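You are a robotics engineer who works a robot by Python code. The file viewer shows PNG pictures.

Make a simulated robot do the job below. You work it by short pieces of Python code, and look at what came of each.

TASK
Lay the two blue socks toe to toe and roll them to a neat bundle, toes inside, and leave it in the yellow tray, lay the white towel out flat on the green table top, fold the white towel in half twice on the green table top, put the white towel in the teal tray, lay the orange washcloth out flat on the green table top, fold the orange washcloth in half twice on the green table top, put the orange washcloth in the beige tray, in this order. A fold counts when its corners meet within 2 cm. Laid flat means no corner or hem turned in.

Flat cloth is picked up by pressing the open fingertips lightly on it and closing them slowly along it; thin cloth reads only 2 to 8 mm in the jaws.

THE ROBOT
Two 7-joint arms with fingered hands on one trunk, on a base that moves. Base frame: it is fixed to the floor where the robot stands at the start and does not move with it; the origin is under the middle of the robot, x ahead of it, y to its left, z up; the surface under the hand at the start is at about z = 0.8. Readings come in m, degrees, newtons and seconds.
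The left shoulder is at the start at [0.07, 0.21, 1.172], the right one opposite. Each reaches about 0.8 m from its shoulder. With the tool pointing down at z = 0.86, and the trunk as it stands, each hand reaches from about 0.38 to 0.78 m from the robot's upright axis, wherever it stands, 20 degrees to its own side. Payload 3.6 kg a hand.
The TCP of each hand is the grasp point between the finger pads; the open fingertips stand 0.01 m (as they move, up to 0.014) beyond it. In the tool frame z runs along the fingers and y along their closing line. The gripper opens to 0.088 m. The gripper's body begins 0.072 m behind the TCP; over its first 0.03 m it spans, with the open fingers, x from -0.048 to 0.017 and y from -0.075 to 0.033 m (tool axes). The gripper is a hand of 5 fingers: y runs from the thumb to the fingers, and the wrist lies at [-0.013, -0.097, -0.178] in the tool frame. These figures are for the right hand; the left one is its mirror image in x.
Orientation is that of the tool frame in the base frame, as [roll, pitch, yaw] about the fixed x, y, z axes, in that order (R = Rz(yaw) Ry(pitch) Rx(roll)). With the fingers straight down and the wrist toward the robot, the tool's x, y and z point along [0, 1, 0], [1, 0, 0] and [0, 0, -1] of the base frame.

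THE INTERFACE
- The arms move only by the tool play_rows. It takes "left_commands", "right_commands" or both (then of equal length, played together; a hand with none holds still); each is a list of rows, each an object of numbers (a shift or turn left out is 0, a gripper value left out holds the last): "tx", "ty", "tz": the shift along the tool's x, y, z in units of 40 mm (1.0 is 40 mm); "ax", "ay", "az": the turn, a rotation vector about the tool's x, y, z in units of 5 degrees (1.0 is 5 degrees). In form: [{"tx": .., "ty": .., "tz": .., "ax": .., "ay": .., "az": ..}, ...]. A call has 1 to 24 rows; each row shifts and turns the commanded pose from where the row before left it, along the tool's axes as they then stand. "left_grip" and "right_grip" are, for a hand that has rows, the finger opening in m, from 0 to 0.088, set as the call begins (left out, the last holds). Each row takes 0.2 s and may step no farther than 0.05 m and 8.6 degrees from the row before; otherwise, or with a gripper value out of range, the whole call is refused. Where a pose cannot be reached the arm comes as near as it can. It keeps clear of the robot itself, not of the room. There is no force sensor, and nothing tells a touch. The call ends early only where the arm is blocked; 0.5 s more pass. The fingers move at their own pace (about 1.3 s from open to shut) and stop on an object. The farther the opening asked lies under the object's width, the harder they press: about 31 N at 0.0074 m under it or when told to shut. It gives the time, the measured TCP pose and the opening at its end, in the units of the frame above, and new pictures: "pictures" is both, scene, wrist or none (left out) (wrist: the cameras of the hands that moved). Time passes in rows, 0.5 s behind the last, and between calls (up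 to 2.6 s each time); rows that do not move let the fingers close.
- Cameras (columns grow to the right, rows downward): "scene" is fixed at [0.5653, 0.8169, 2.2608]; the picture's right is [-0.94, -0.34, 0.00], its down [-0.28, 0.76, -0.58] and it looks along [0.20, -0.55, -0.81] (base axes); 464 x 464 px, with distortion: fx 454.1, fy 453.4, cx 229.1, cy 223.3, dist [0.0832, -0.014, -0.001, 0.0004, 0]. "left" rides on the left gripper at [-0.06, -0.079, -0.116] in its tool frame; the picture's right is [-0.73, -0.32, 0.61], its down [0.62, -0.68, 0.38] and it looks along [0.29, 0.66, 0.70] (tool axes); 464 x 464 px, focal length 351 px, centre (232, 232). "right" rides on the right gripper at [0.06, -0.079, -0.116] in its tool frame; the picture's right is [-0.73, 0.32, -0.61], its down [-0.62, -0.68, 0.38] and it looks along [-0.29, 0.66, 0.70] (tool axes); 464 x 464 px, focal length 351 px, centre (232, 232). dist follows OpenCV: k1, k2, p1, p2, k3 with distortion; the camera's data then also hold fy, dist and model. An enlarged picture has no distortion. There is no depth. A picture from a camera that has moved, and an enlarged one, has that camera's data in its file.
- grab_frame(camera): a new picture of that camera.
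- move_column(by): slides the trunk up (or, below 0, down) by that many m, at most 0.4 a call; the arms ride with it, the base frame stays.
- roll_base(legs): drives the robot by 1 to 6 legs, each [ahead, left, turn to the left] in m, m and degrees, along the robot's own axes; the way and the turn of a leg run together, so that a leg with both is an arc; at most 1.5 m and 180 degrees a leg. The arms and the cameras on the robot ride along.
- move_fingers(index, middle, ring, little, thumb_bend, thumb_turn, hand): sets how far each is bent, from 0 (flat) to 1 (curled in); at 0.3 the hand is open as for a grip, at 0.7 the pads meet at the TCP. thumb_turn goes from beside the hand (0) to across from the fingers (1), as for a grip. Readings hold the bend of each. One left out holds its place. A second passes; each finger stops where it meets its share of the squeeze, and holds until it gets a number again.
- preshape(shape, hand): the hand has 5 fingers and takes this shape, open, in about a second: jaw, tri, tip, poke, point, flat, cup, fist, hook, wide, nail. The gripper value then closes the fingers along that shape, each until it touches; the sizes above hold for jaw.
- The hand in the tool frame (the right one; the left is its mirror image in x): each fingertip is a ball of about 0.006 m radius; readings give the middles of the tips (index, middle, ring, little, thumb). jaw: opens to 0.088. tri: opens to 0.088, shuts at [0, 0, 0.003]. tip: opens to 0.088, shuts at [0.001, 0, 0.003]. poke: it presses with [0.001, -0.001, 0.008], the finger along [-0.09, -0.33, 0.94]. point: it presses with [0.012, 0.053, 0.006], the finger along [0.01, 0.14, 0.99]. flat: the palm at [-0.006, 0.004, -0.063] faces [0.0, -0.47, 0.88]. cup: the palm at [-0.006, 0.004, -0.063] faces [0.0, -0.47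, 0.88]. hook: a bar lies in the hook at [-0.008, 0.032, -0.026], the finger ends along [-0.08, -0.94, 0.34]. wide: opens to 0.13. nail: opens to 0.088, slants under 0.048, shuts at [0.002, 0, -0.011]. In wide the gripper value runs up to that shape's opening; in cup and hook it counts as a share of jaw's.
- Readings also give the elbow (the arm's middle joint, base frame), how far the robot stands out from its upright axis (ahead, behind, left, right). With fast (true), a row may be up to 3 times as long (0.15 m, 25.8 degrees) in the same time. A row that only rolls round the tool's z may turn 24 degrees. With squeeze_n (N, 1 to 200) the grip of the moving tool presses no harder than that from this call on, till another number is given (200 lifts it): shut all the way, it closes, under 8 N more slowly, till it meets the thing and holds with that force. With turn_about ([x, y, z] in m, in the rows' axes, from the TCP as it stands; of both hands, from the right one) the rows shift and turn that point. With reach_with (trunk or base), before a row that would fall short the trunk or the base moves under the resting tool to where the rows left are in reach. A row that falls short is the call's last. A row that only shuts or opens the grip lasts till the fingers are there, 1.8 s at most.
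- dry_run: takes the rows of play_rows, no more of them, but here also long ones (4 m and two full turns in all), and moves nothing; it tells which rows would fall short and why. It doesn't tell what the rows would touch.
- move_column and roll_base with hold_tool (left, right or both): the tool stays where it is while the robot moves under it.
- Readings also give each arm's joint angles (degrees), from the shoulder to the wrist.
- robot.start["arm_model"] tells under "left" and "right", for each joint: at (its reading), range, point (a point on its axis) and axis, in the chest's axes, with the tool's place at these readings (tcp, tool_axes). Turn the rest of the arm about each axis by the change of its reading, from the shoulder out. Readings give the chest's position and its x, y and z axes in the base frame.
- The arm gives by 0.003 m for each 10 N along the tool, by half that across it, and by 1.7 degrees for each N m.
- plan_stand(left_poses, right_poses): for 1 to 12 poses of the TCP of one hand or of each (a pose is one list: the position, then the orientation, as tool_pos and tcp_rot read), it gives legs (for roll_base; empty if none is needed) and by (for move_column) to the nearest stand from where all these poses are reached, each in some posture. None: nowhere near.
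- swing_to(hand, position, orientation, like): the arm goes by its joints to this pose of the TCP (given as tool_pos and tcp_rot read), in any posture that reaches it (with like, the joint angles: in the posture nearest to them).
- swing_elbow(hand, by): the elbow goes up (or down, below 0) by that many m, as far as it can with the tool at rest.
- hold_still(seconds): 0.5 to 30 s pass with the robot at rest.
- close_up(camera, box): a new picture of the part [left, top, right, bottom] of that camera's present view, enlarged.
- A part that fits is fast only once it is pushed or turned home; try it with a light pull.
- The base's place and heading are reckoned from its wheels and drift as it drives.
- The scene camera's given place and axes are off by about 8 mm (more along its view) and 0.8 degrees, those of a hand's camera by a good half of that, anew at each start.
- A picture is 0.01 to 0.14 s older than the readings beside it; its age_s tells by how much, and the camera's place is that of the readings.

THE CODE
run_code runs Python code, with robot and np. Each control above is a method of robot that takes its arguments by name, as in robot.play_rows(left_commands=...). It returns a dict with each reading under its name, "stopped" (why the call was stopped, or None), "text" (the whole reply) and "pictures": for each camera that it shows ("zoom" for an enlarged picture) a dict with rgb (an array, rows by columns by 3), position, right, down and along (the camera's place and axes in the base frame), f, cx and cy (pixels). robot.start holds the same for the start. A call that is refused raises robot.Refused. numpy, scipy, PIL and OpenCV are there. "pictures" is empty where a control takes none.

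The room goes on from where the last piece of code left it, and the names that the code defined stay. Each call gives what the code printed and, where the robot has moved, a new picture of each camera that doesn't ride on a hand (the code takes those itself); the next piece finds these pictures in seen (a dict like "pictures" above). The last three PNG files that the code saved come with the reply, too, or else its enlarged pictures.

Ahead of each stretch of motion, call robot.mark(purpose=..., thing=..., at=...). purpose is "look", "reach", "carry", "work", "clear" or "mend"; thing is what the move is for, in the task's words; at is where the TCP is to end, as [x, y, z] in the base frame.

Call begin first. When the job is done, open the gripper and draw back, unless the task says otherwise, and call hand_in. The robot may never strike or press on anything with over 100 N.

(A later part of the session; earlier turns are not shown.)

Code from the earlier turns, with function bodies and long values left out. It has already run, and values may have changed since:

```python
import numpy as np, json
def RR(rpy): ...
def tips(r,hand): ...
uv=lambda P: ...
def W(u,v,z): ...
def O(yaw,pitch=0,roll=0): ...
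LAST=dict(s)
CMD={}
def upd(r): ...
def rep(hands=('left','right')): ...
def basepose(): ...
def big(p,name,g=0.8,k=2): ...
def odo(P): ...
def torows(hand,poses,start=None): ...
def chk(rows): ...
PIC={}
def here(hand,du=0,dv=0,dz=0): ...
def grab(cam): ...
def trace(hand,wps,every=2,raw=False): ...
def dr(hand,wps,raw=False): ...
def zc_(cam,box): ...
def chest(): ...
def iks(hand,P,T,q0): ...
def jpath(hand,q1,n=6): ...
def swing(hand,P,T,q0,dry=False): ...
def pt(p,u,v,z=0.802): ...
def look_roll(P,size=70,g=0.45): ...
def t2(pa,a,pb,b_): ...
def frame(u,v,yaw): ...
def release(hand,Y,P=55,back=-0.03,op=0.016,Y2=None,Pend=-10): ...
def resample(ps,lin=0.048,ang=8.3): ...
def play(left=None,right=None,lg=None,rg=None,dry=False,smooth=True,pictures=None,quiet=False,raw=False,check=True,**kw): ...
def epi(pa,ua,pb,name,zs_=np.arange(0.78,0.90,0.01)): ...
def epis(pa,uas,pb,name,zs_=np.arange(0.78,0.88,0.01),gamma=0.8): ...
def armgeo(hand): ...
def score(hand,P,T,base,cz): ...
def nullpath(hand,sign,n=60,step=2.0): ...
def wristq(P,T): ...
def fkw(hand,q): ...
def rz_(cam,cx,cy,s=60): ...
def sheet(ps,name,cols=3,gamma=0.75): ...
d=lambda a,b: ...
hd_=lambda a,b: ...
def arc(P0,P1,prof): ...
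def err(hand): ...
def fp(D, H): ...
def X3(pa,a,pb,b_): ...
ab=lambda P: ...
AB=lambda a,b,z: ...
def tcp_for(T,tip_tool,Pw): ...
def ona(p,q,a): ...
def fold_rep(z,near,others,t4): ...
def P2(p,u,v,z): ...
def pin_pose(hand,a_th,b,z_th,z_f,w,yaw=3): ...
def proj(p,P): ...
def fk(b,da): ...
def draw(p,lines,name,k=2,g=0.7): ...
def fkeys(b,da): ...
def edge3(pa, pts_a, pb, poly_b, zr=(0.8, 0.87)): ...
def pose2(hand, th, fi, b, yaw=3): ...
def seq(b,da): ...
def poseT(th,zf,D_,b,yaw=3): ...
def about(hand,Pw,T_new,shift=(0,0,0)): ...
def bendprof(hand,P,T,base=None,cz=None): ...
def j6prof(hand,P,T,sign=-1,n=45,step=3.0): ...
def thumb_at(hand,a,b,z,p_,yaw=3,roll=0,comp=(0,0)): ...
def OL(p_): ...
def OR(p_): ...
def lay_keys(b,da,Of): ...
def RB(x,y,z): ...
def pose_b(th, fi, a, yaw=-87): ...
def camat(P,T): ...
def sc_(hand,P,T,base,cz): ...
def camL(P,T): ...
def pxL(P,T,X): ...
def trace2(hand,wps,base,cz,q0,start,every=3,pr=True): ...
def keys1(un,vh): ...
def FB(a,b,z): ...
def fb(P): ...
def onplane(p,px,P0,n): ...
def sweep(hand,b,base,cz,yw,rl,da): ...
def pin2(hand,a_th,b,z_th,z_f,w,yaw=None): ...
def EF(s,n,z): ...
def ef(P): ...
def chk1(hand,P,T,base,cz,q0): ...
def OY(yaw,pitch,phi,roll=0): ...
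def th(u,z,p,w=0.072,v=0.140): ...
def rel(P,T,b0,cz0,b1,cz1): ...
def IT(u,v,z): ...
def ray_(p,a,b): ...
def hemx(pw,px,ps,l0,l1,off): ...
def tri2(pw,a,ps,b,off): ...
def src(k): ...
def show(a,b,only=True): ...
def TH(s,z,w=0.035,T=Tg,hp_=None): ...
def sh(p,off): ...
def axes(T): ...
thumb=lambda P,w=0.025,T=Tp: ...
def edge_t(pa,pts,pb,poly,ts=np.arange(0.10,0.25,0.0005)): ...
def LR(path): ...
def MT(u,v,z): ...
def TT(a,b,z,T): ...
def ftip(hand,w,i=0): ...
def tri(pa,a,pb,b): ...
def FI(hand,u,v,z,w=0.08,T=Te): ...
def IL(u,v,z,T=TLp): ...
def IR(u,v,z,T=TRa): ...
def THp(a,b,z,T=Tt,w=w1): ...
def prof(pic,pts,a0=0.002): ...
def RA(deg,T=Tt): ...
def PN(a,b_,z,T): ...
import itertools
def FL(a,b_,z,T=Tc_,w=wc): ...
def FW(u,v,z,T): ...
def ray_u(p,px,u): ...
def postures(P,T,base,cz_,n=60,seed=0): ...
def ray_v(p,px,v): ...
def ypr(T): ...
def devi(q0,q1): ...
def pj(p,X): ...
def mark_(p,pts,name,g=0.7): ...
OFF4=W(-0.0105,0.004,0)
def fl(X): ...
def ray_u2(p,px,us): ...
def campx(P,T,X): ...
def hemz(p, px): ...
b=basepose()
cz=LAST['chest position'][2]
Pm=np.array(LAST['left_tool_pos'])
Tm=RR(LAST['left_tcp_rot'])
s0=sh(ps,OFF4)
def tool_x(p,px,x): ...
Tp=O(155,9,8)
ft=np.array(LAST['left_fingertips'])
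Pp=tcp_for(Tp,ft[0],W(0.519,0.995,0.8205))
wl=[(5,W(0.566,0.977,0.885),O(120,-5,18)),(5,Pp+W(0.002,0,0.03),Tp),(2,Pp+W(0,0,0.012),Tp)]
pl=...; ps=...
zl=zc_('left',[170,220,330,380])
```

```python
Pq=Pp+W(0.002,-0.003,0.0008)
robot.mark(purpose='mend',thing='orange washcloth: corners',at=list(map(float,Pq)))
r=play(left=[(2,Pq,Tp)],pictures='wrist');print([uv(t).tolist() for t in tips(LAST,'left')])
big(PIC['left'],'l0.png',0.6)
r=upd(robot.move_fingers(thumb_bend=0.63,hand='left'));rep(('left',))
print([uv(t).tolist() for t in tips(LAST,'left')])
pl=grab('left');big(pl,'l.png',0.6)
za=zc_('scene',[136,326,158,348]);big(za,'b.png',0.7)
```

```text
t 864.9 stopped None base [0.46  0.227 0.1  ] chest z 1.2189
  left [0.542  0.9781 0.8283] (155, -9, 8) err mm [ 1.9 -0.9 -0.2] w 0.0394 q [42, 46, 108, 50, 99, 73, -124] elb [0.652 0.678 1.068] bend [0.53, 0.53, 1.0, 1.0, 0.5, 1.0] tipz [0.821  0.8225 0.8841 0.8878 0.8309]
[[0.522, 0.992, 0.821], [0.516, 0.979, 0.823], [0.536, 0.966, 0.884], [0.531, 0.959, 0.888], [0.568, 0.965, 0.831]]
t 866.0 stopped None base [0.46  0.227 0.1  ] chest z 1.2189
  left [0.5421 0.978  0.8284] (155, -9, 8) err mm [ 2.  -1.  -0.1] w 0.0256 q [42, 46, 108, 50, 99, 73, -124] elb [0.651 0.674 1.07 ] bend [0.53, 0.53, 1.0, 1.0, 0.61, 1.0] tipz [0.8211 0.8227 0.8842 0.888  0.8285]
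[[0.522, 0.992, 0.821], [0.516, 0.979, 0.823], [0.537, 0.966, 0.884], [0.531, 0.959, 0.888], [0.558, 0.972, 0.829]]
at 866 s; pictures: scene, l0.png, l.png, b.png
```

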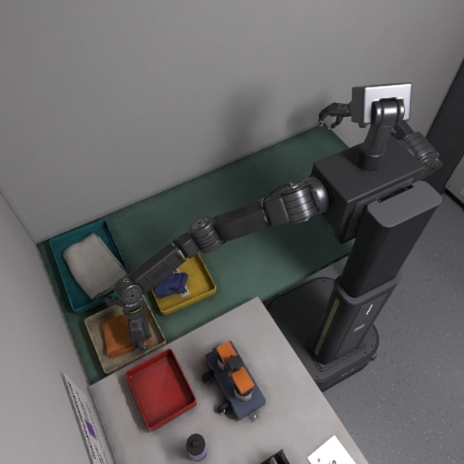

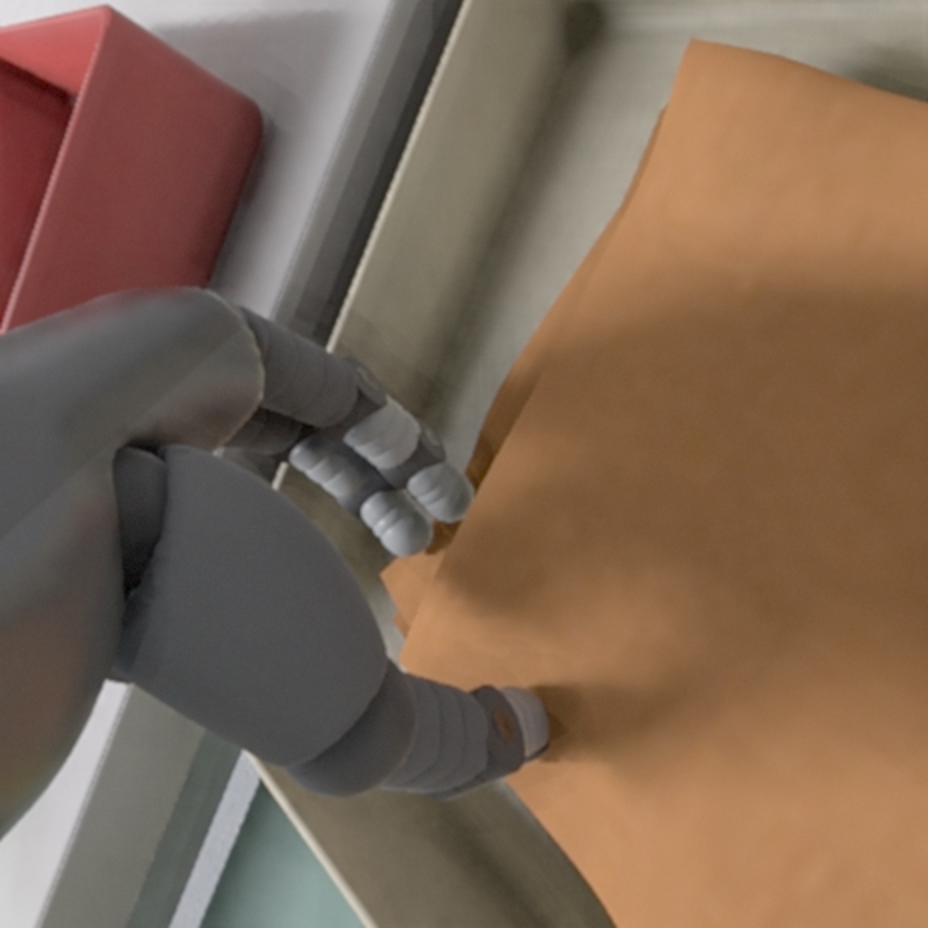

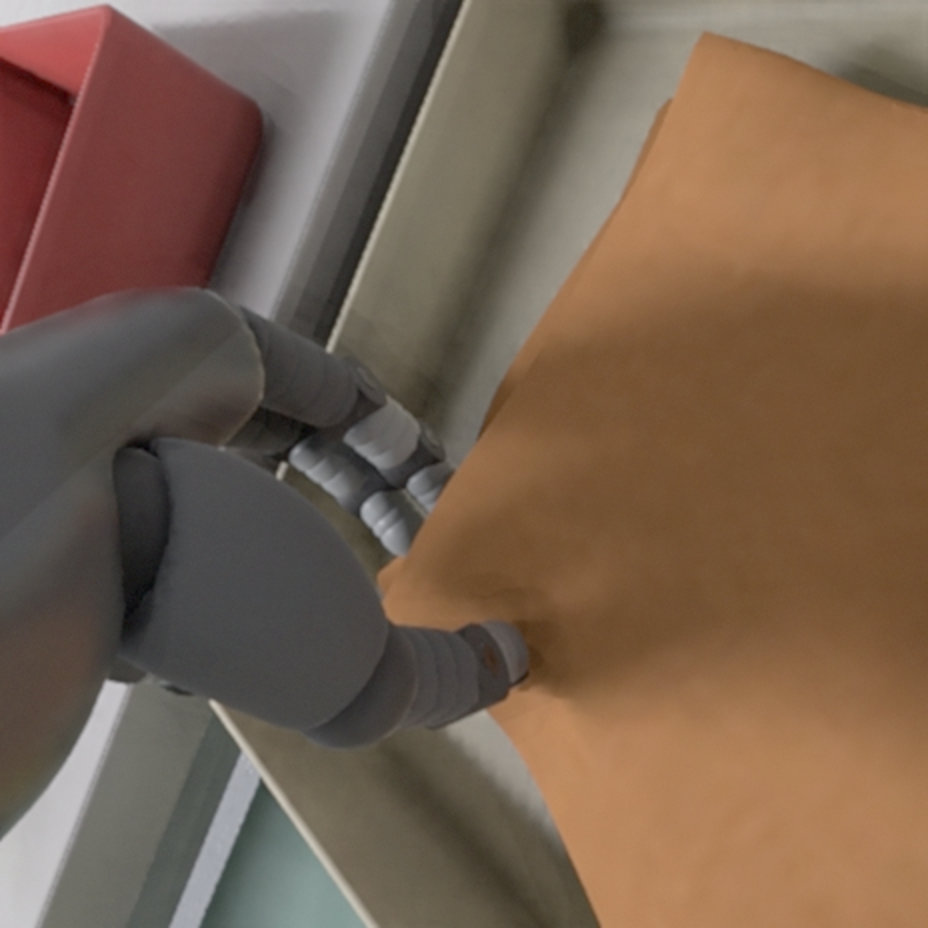

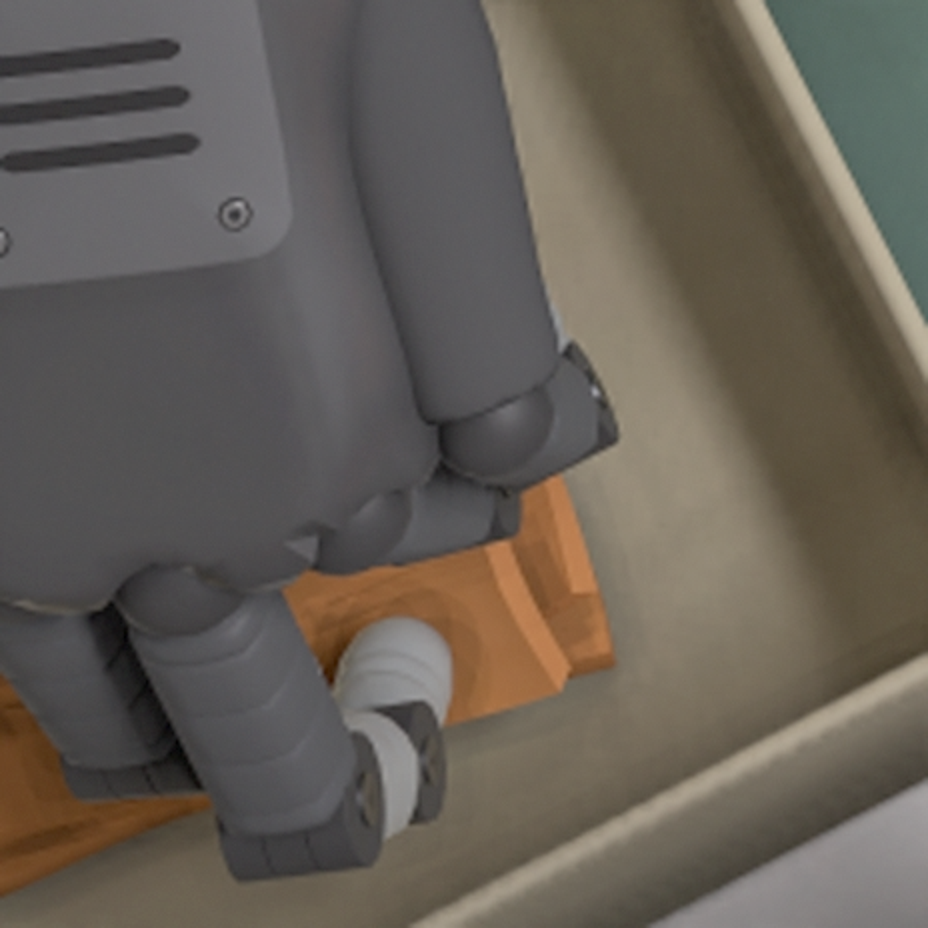

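```python
wl=[(2,Pq+W(0,0,0.018),Tp),(2,Pq+W(0.022,0.0,0.045),Tp)]
robot.mark(purpose='clear',thing='orange washcloth',at=list(map(float,wl[-1][1])))
r=play(left=wl,pictures='wrist')
pl=PIC['left'];big(pl,'l.png',0.6)
za=zc_('scene',[136,326,158,348]);big(za,'b.png',0.7)
ps=zc_('scene',[100,305,160,365]);big(ps,'s.png',0.7)
```

```text
t 867.4 stopped None base [0.46  0.227 0.1  ] chest z 1.2195
  left [0.563  0.9806 0.8726] (155, -9, 8) err mm [ 0.9  1.6 -0.9] w 0.0247 q [56, 46, 107, 55, 86, 72, -127] elb [0.682 0.677 1.104] bend [0.53, 0.53, 1.0, 1.0, 0.62, 1.0] tipz [0.8653 0.8672 0.9284 0.9321 0.8725]
at 867 s; pictures: scene, l.png, b.png, s.png
```

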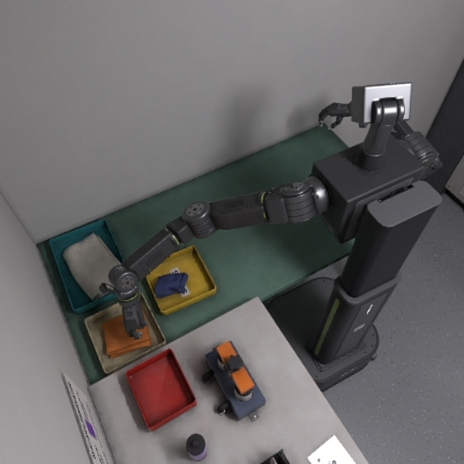

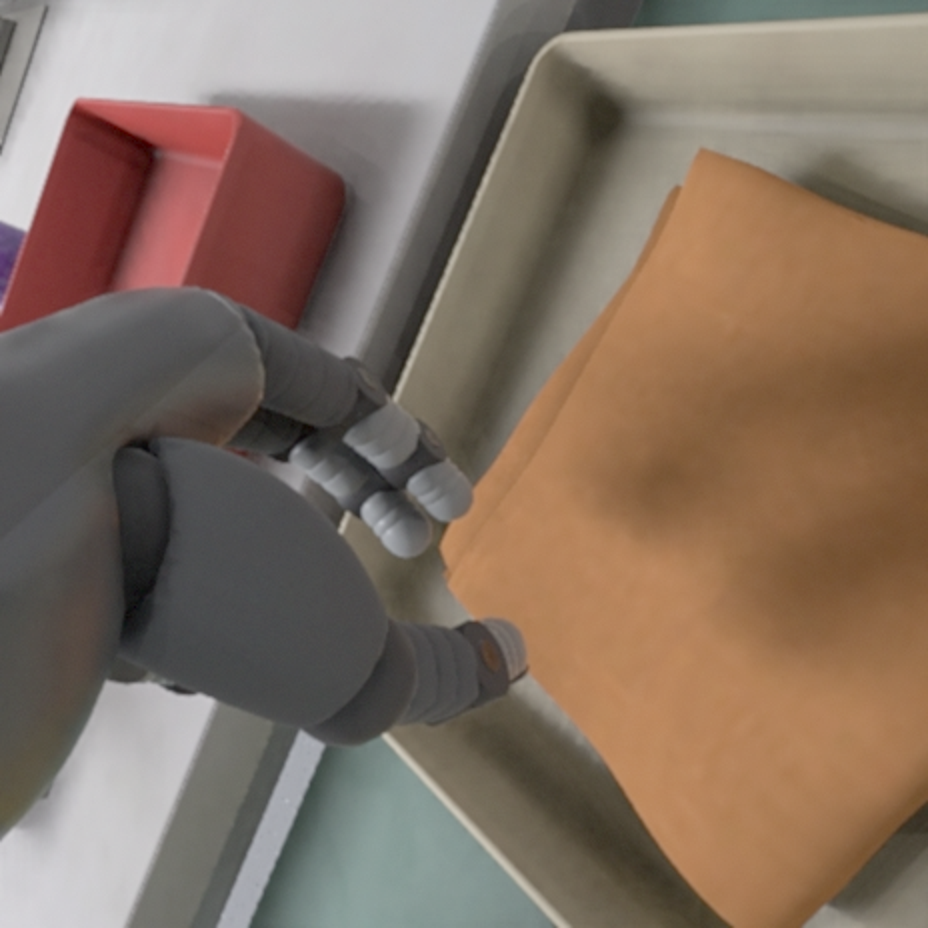

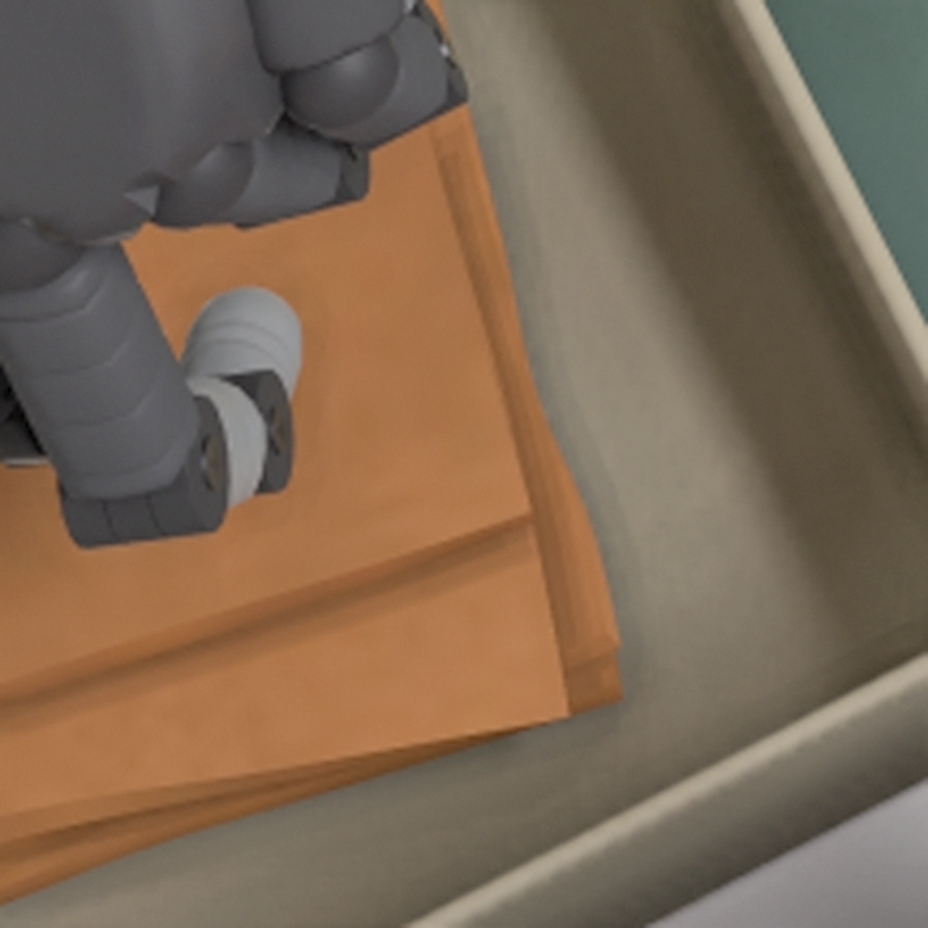

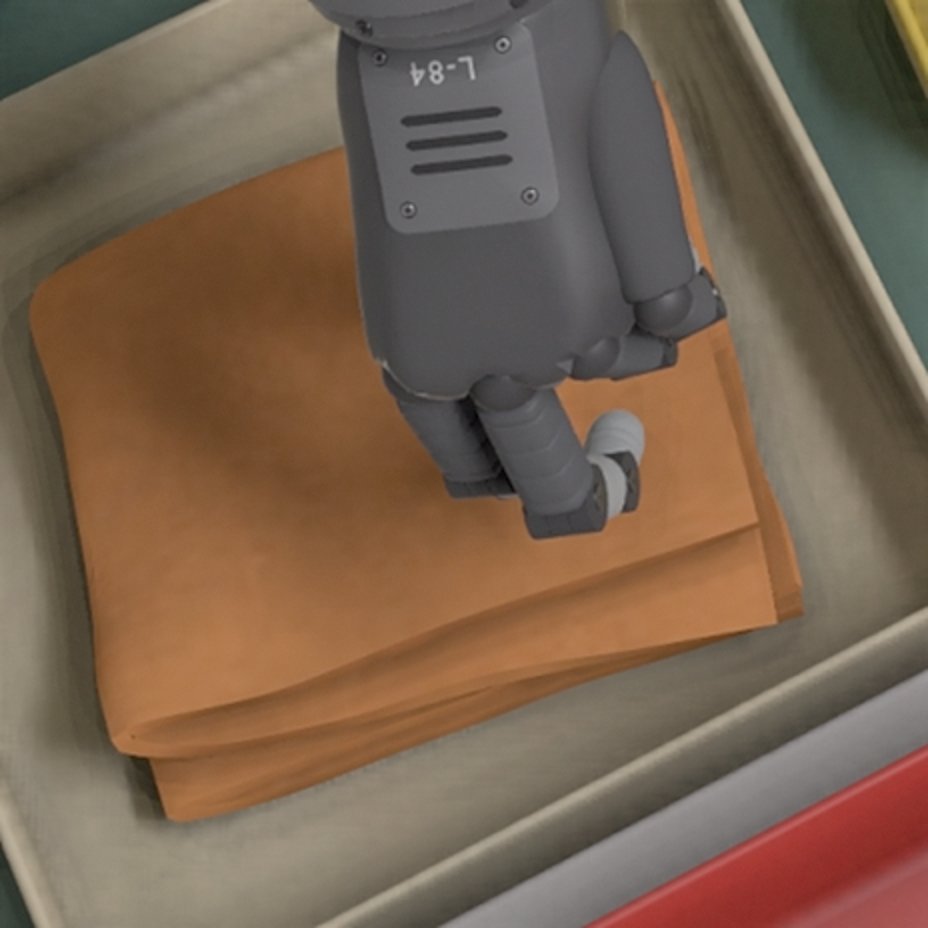

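```python
zl=zc_('left',[205,250,265,310]);big(zl,'a.png',0.6)
sa_=sh(za,OFF4)
C4={n:P2(sa_,*p,z) for n,p,z in[('bot',(620,698),0.804),('3rd',(619,642),0.814),('2nd',(568,710),0.8175),('top',(530,512),0.825)]}
print({k:uv(v).tolist() for k,v in C4.items()})
for p,q in itertools.combinations(C4,2): dd=C4[p]-C4[q];print(p,q,'xy %.1f  3D %.1f mm'%(1000*np.linalg.norm(dd[:2]),1000*np.linalg.norm(dd)))
for nm,a,b_ in[('top',(449,585),(530,512)),('2nd',(440,548),(568,710))]:
    X,e=tri(pl,a,sa_,b_);print(nm,uv(X),round(float(e),4))
```

```text
{'bot': [0.511, 0.962, 0.804], '3rd': [0.513, 0.96, 0.814], '2nd': [0.507, 0.968, 0.817], 'top': [0.525, 0.963, 0.825]}
bot 3rd xy 2.6  3D 10.3 mm
bot 2nd xy 7.0  3D 15.2 mm
bot top xy 14.4  3D 25.5 mm
3rd 2nd xy 9.5  3D 10.1 mm
3rd top xy 13.2  3D 17.2 mm
2nd top xy 19.2  3D 20.6 mm
top [0.525 0.962 0.828] 0.0017
2nd [0.507 0.967 0.818] 0.0024
at 867 s; pictures: a.png
```

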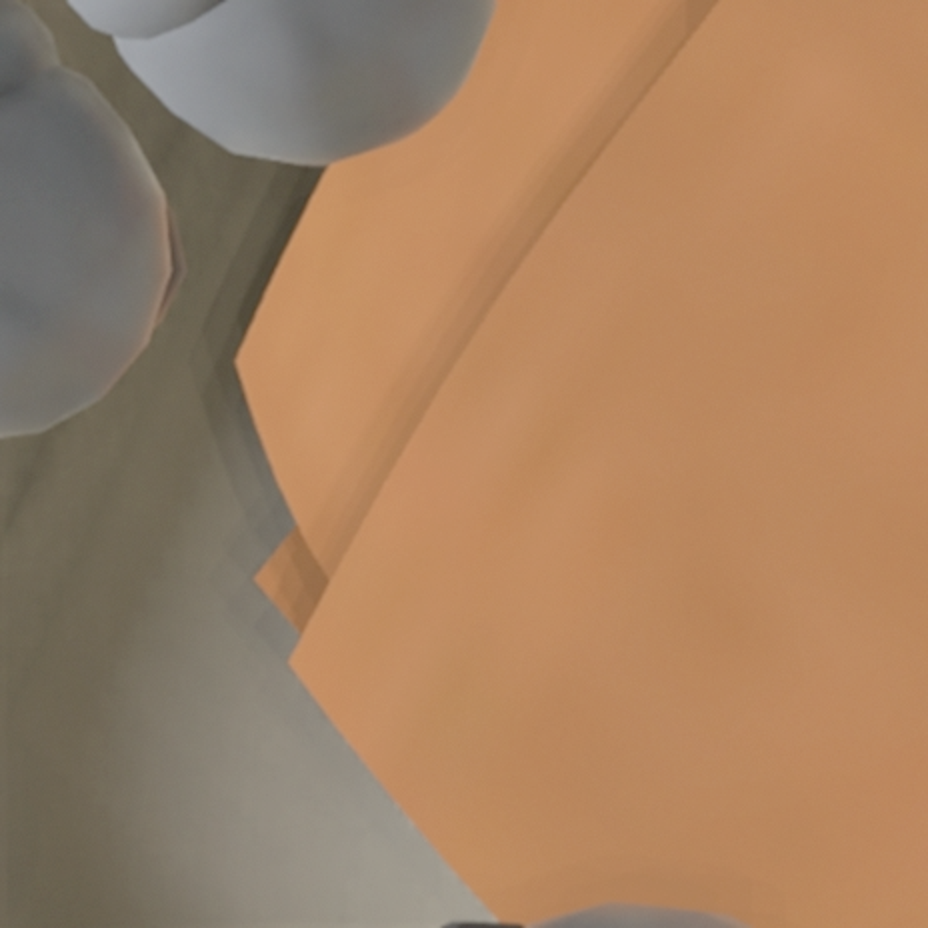

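```python
print('2nd hem',[uv(P2(pl,*p,0.8185)).tolist() for p in[(440,548),(475,487),(530,410)]],'top hem',[uv(P2(pl,*p,0.827)).tolist() for p in[(449,585),(490,515),(550,430)]],'near',[uv(P2(pl,*p,0.827)).tolist() for p in[(540,690),(610,770)]])
Pq=tcp_for(Tp,ft[0],W(0.5165,0.993,0.8222))
robot.mark(purpose='mend',thing='orange washcloth: corners',at=list(map(float,Pq)))
r=upd(robot.move_fingers(thumb_bend=0.41,hand='left'));print(np.array(LAST['left_fingertips'])[4])
r=play(left=[(2,Pq+W(0.002,0,0.016),Tp),(2,Pq,Tp)],pictures='wrist');print([uv(t).tolist() for t in tips(LAST,'left')],tips(LAST,'left')[:,2].round(4))
big(PIC['left'],'l0.png',0.6)
r=upd(robot.move_fingers(thumb_bend=0.61,hand='left'));rep(('left',))
print([uv(t).tolist() for t in tips(LAST,'left')])
pl=grab('left');big(pl,'l.png',0.6)
za=zc_('scene',[136,326,158,348]);big(za,'b.png',0.7)
```

```text
2nd hem [[0.508, 0.966, 0.818], [0.51, 0.989, 0.818], [0.517, 1.018, 0.818]] top hem [[0.524, 0.961, 0.827], [0.527, 0.986, 0.827], [0.534, 1.015, 0.827]] near [[0.566, 0.954, 0.827], [0.592, 0.95, 0.827]]
[ 0.0022 -0.0382  0.0034]
t 869.5 stopped None base [0.46  0.227 0.1  ] chest z 1.2199
  left [0.5358 0.9791 0.8292] (155, -9, 8) err mm [ 0.2 -0.9 -0.2] w 0.0482 q [51, 49, 118, 49, 83, 65, -125] elb [0.663 0.685 1.095] bend [0.53, 0.53, 1.0, 1.0, 0.42, 1.0] tipz [0.8219 0.8238 0.885  0.8888 0.832 ]
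[[0.516, 0.993, 0.822], [0.51, 0.98, 0.824], [0.53, 0.967, 0.885], [0.525, 0.96, 0.889], [0.57, 0.961, 0.832]] [0.8219 0.8238 0.885  0.8888 0.832 ]
t 870.4 stopped None base [0.46  0.227 0.1  ] chest z 1.2199
  left [0.5357 0.979  0.8293] (155, -9, 8) err mm [ 0.1 -1.  -0.1] w 0.0278 q [51, 49, 118, 49, 83, 65, -125] elb [0.663 0.685 1.095] bend [0.53, 0.53, 1.0, 1.0, 0.61, 1.0] tipz [0.8221 0.8239 0.8851 0.8888 0.8297]
[[0.516, 0.993, 0.822], [0.51, 0.98, 0.824], [0.53, 0.967, 0.885], [0.525, 0.96, 0.889], [0.552, 0.972, 0.83]]
at 870 s; pictures: scene, l0.png, l.png, b.png
```

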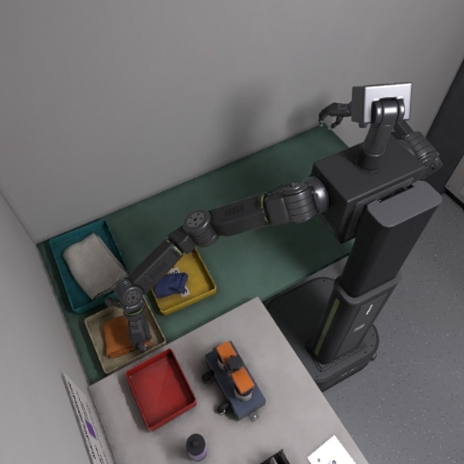

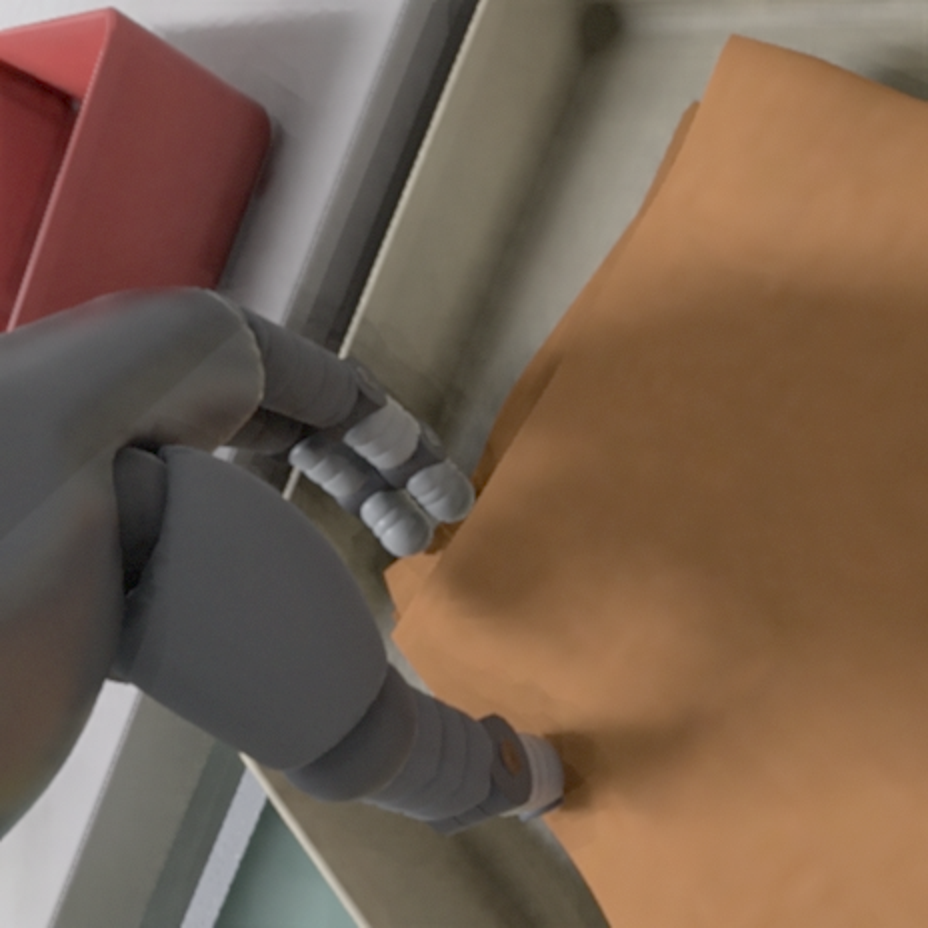

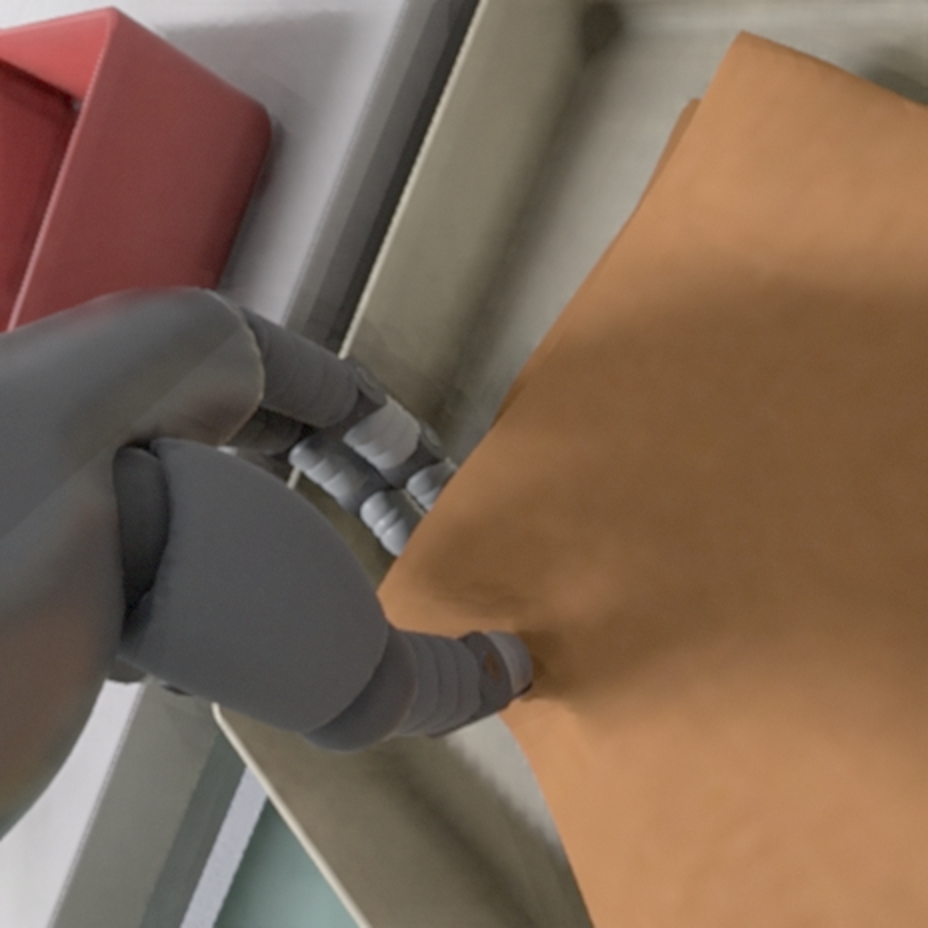

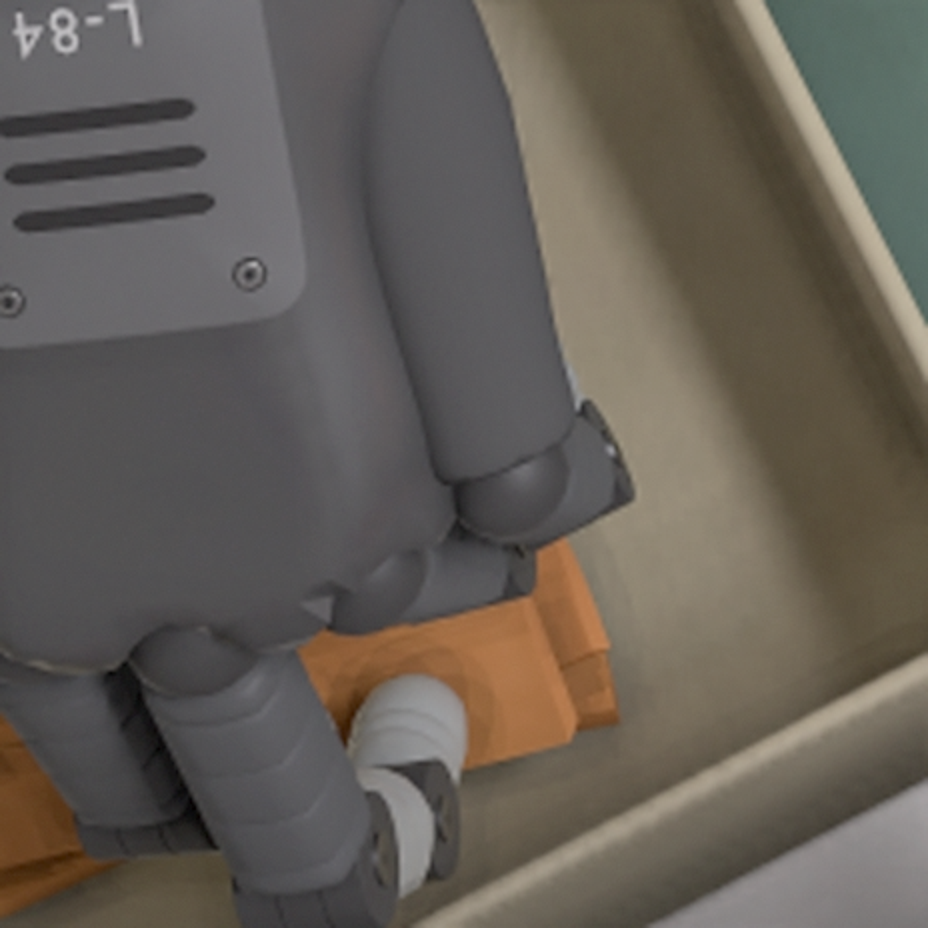

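```python
wl=[(2,Pq+W(0,0,0.018),Tp),(2,Pq+W(0.024,0.0,0.045),Tp)]
robot.mark(purpose='clear',thing='orange washcloth',at=list(map(float,wl[-1][1])))
r=play(left=wl,pictures='wrist')
pl=PIC['left'];big(pl,'l.png',0.6)
za=zc_('scene',[136,326,158,348]);big(za,'b.png',0.7)
zl=zc_('left',[200,245,270,315]);big(zl,'a.png',0.6)
```

```text
t 871.8 stopped None base [0.46  0.227 0.1  ] chest z 1.2199
  left [0.5597 0.9813 0.8729] (155, -9, 8) err mm [ 0.   1.4 -1.5] w 0.0268 q [59, 48, 110, 54, 81, 70, -127] elb [0.685 0.681 1.118] bend [0.53, 0.53, 1.0, 1.0, 0.61, 1.0] tipz [0.8657 0.8678 0.9287 0.9324 0.8731]
at 872 s; pictures: scene, l.png, b.png, a.png
```

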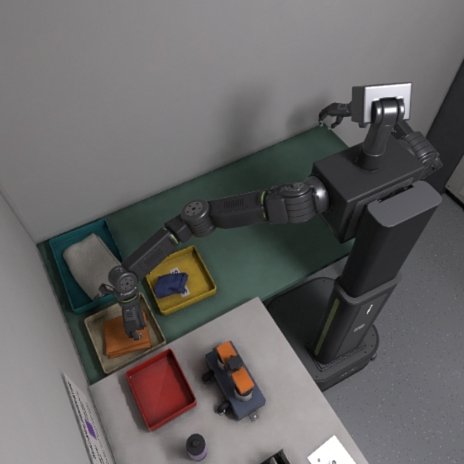

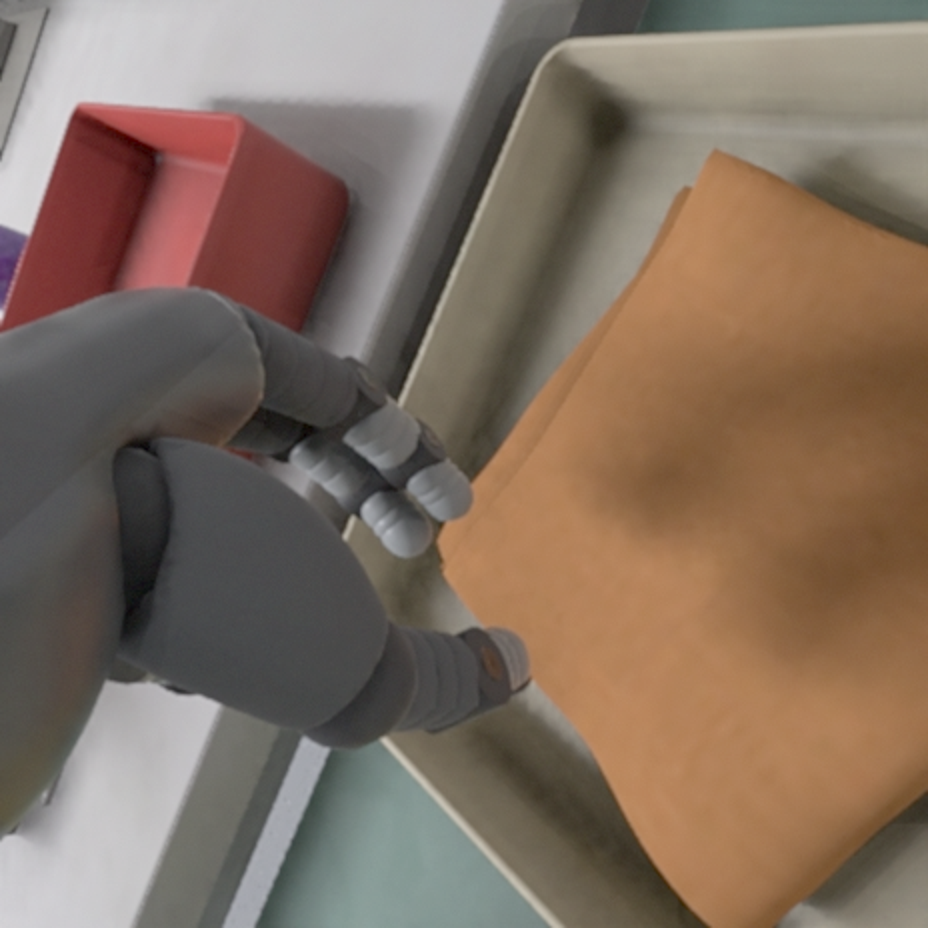

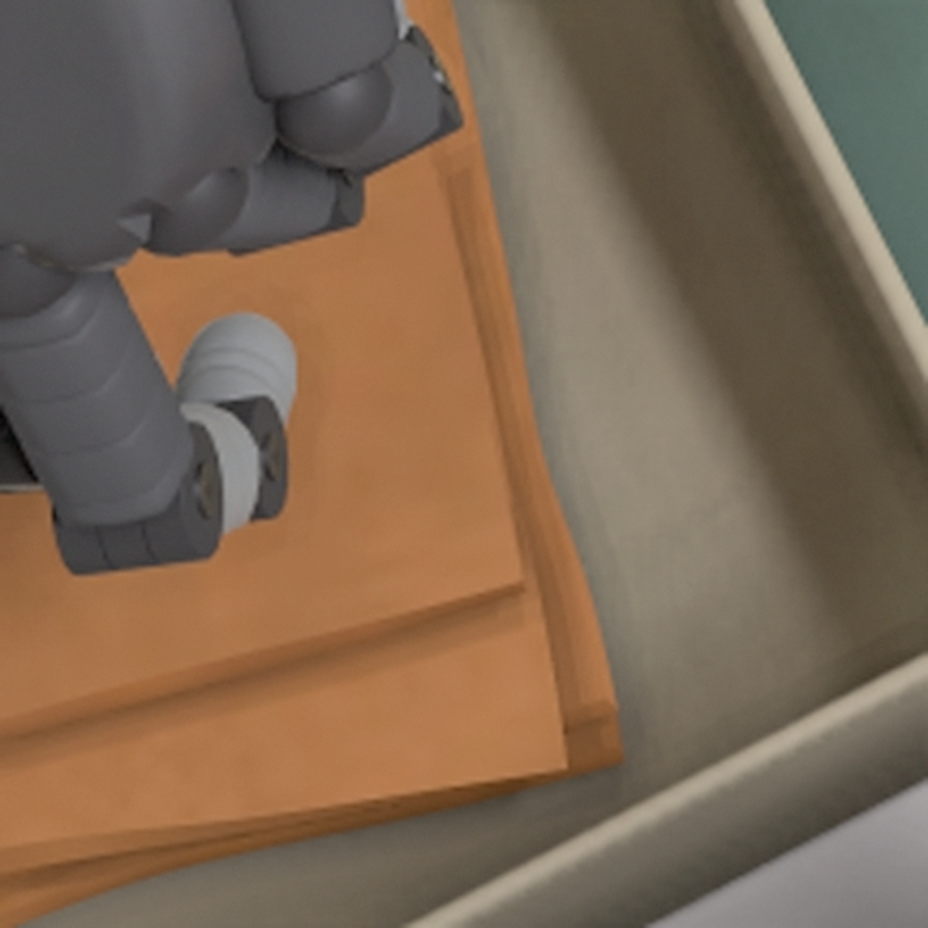

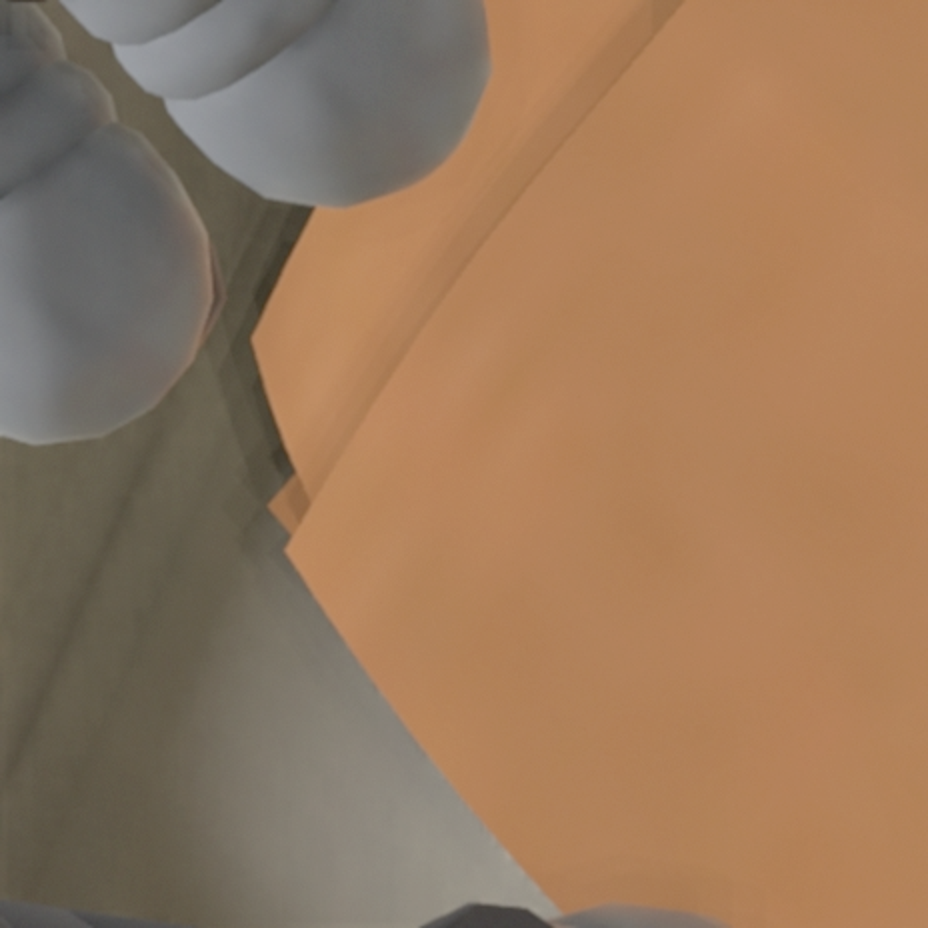

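```python
sa_=sh(za,OFF4)
C4={}
for nm,a,b_ in[('top',(286,550),(523,580)),('2nd',(251,342),(567,764)),('3rd',(268,507),(614,702))]:
    X,e=tri(zl,a,sa_,b_);C4[nm]=X;print(nm,uv(X),round(float(e),4))
C4['bot']=P2(sa_,622,757,0.807)
for p,q in itertools.combinations(C4,2): dd=C4[p]-C4[q];print(p,q,'xy %.1f  3D %.1f mm'%(1000*np.linalg.norm(dd[:2]),1000*np.linalg.norm(dd)))
C5={n:P2(sa_,*p,z) for n,p,z in[('bot',(622,757),0.807),('3rd',(614,702),0.814),('2nd',(567,764),0.8175),('top',(523,580),0.825)]}
for p,q in itertools.combinations(C5,2): dd=C5[p]-C5[q];print(p,q,'xy %.1f  3D %.1f mm'%(1000*np.linalg.norm(dd[:2]),1000*np.linalg.norm(dd)))
ps=zc_('scene',[100,305,160,365]);big(ps,'s.png',0.7)
```

```text
top [0.518 0.966 0.828] 0.0014
2nd [0.502 0.969 0.817] 0.0017
3rd [0.506 0.963 0.816] 0.0015
top 2nd xy 16.5  3D 19.5 mm
top 3rd xy 12.3  3D 17.0 mm
top bot xy 14.3  3D 25.2 mm
2nd 3rd xy 8.1  3D 8.2 mm
2nd bot xy 5.0  3D 11.5 mm
3rd bot xy 3.2  3D 9.5 mm
bot 3rd xy 3.3  3D 7.8 mm
bot 2nd xy 6.0  3D 12.1 mm
bot top xy 15.3  3D 23.6 mm
3rd 2nd xy 8.7  3D 9.4 mm
3rd top xy 12.6  3D 16.7 mm
2nd top xy 17.8  3D 19.3 mm
at 872 s; pictures: s.png
```

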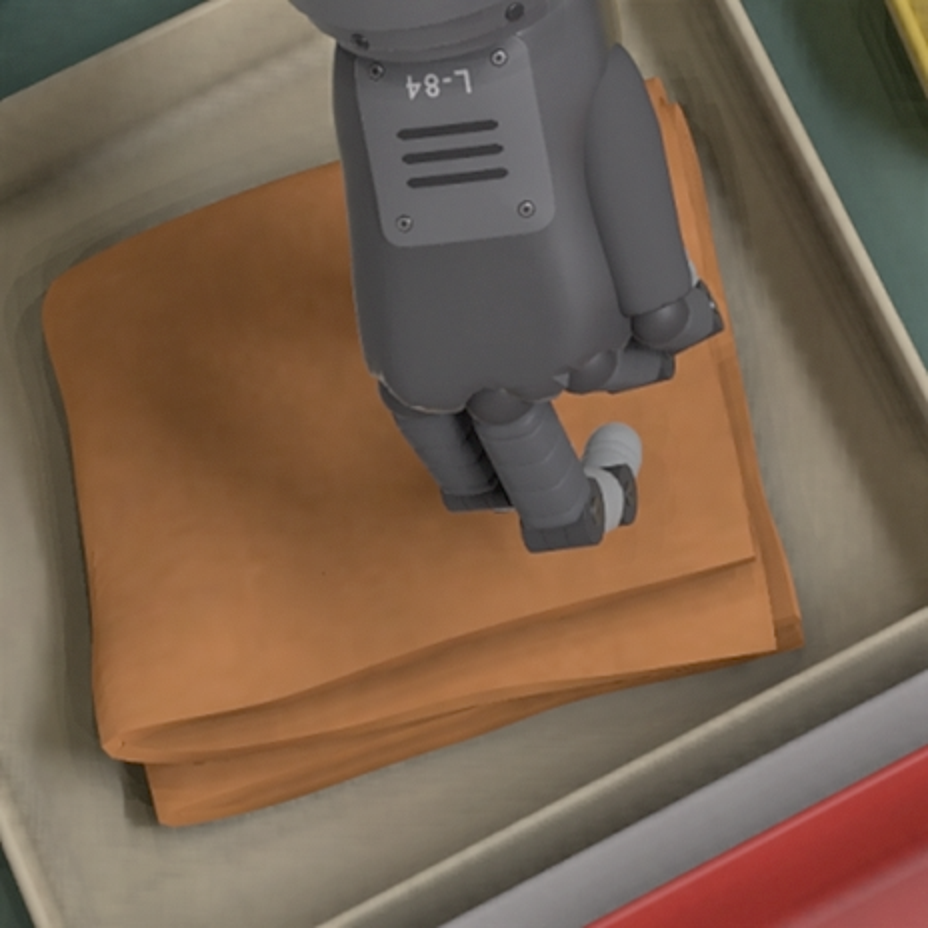

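```python
wl=[(3,W(0.585,0.955,0.935),O(148,3,5)),(6,W(0.68,0.76,1.0),O(125,-12,0))]
trace('left',wl,3)
if play(left=wl,dry=True):
    robot.mark(purpose='clear',thing='orange washcloth',at=list(map(float,wl[-1][1])))
    r=play(left=wl,right=[(9,*CMD['right'])],lg=0.088,rg=0.088,pictures='wrist')
    pl=PIC['left'];big(pl,'l.png',0.6)
    zt=zc_('scene',[107,263,137,293]);big(zt,'t.png',1.0)
    ps=zc_('scene',[40,210,225,395]);big(ps,'s.png',0.8)
```

```text
3 [  83.   36.  106.   78.   67.   53. -138.] 0.0 0.0 elb [0.757 0.643 1.181] wr [0.661 0.912 1.118]
6 [ 105.   19.  111.  105.   52.   25. -140.] 0.0 0.0 elb [0.803 0.566 1.28 ] wr [0.7   0.804 1.145]
9 [ 113.   -8.  122.  130.   35.    9. -119.] 0.0 0.0 elb [0.818 0.419 1.325] wr [0.745 0.645 1.154]
10 rows: every row is in reach
t 875.3 stopped None base [0.46  0.227 0.1  ] chest z 1.2199
  left [0.6824 0.759  1.0002] (125, 12, 0) err mm [ 2.4 -1.   0.2] w 0.0834 q [72, -19, 89, 130, 91, 51, -159] elb [0.811 0.364 1.126] bend [0.3, 0.3, 0.3, 0.3, 0.33, 0.97] tipz [1.0087 1.0079 1.0103 1.0259 0.9893]
  right [0.9076 0.0442 1.0399] (44, 20, 0) err mm [ 3.  -0.1 -0.1] w 0.082 q [11, 41, 0, 133, -115, 73, 173] elb [ 0.599 -0.187  0.999] bend [0.3, 0.3, 0.3, 0.32, 0.35, 0.97] tipz [1.0541 1.054  1.0575 1.0707 1.0221]
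at 876 s; pictures: scene, l.png, t.png, s.png
```

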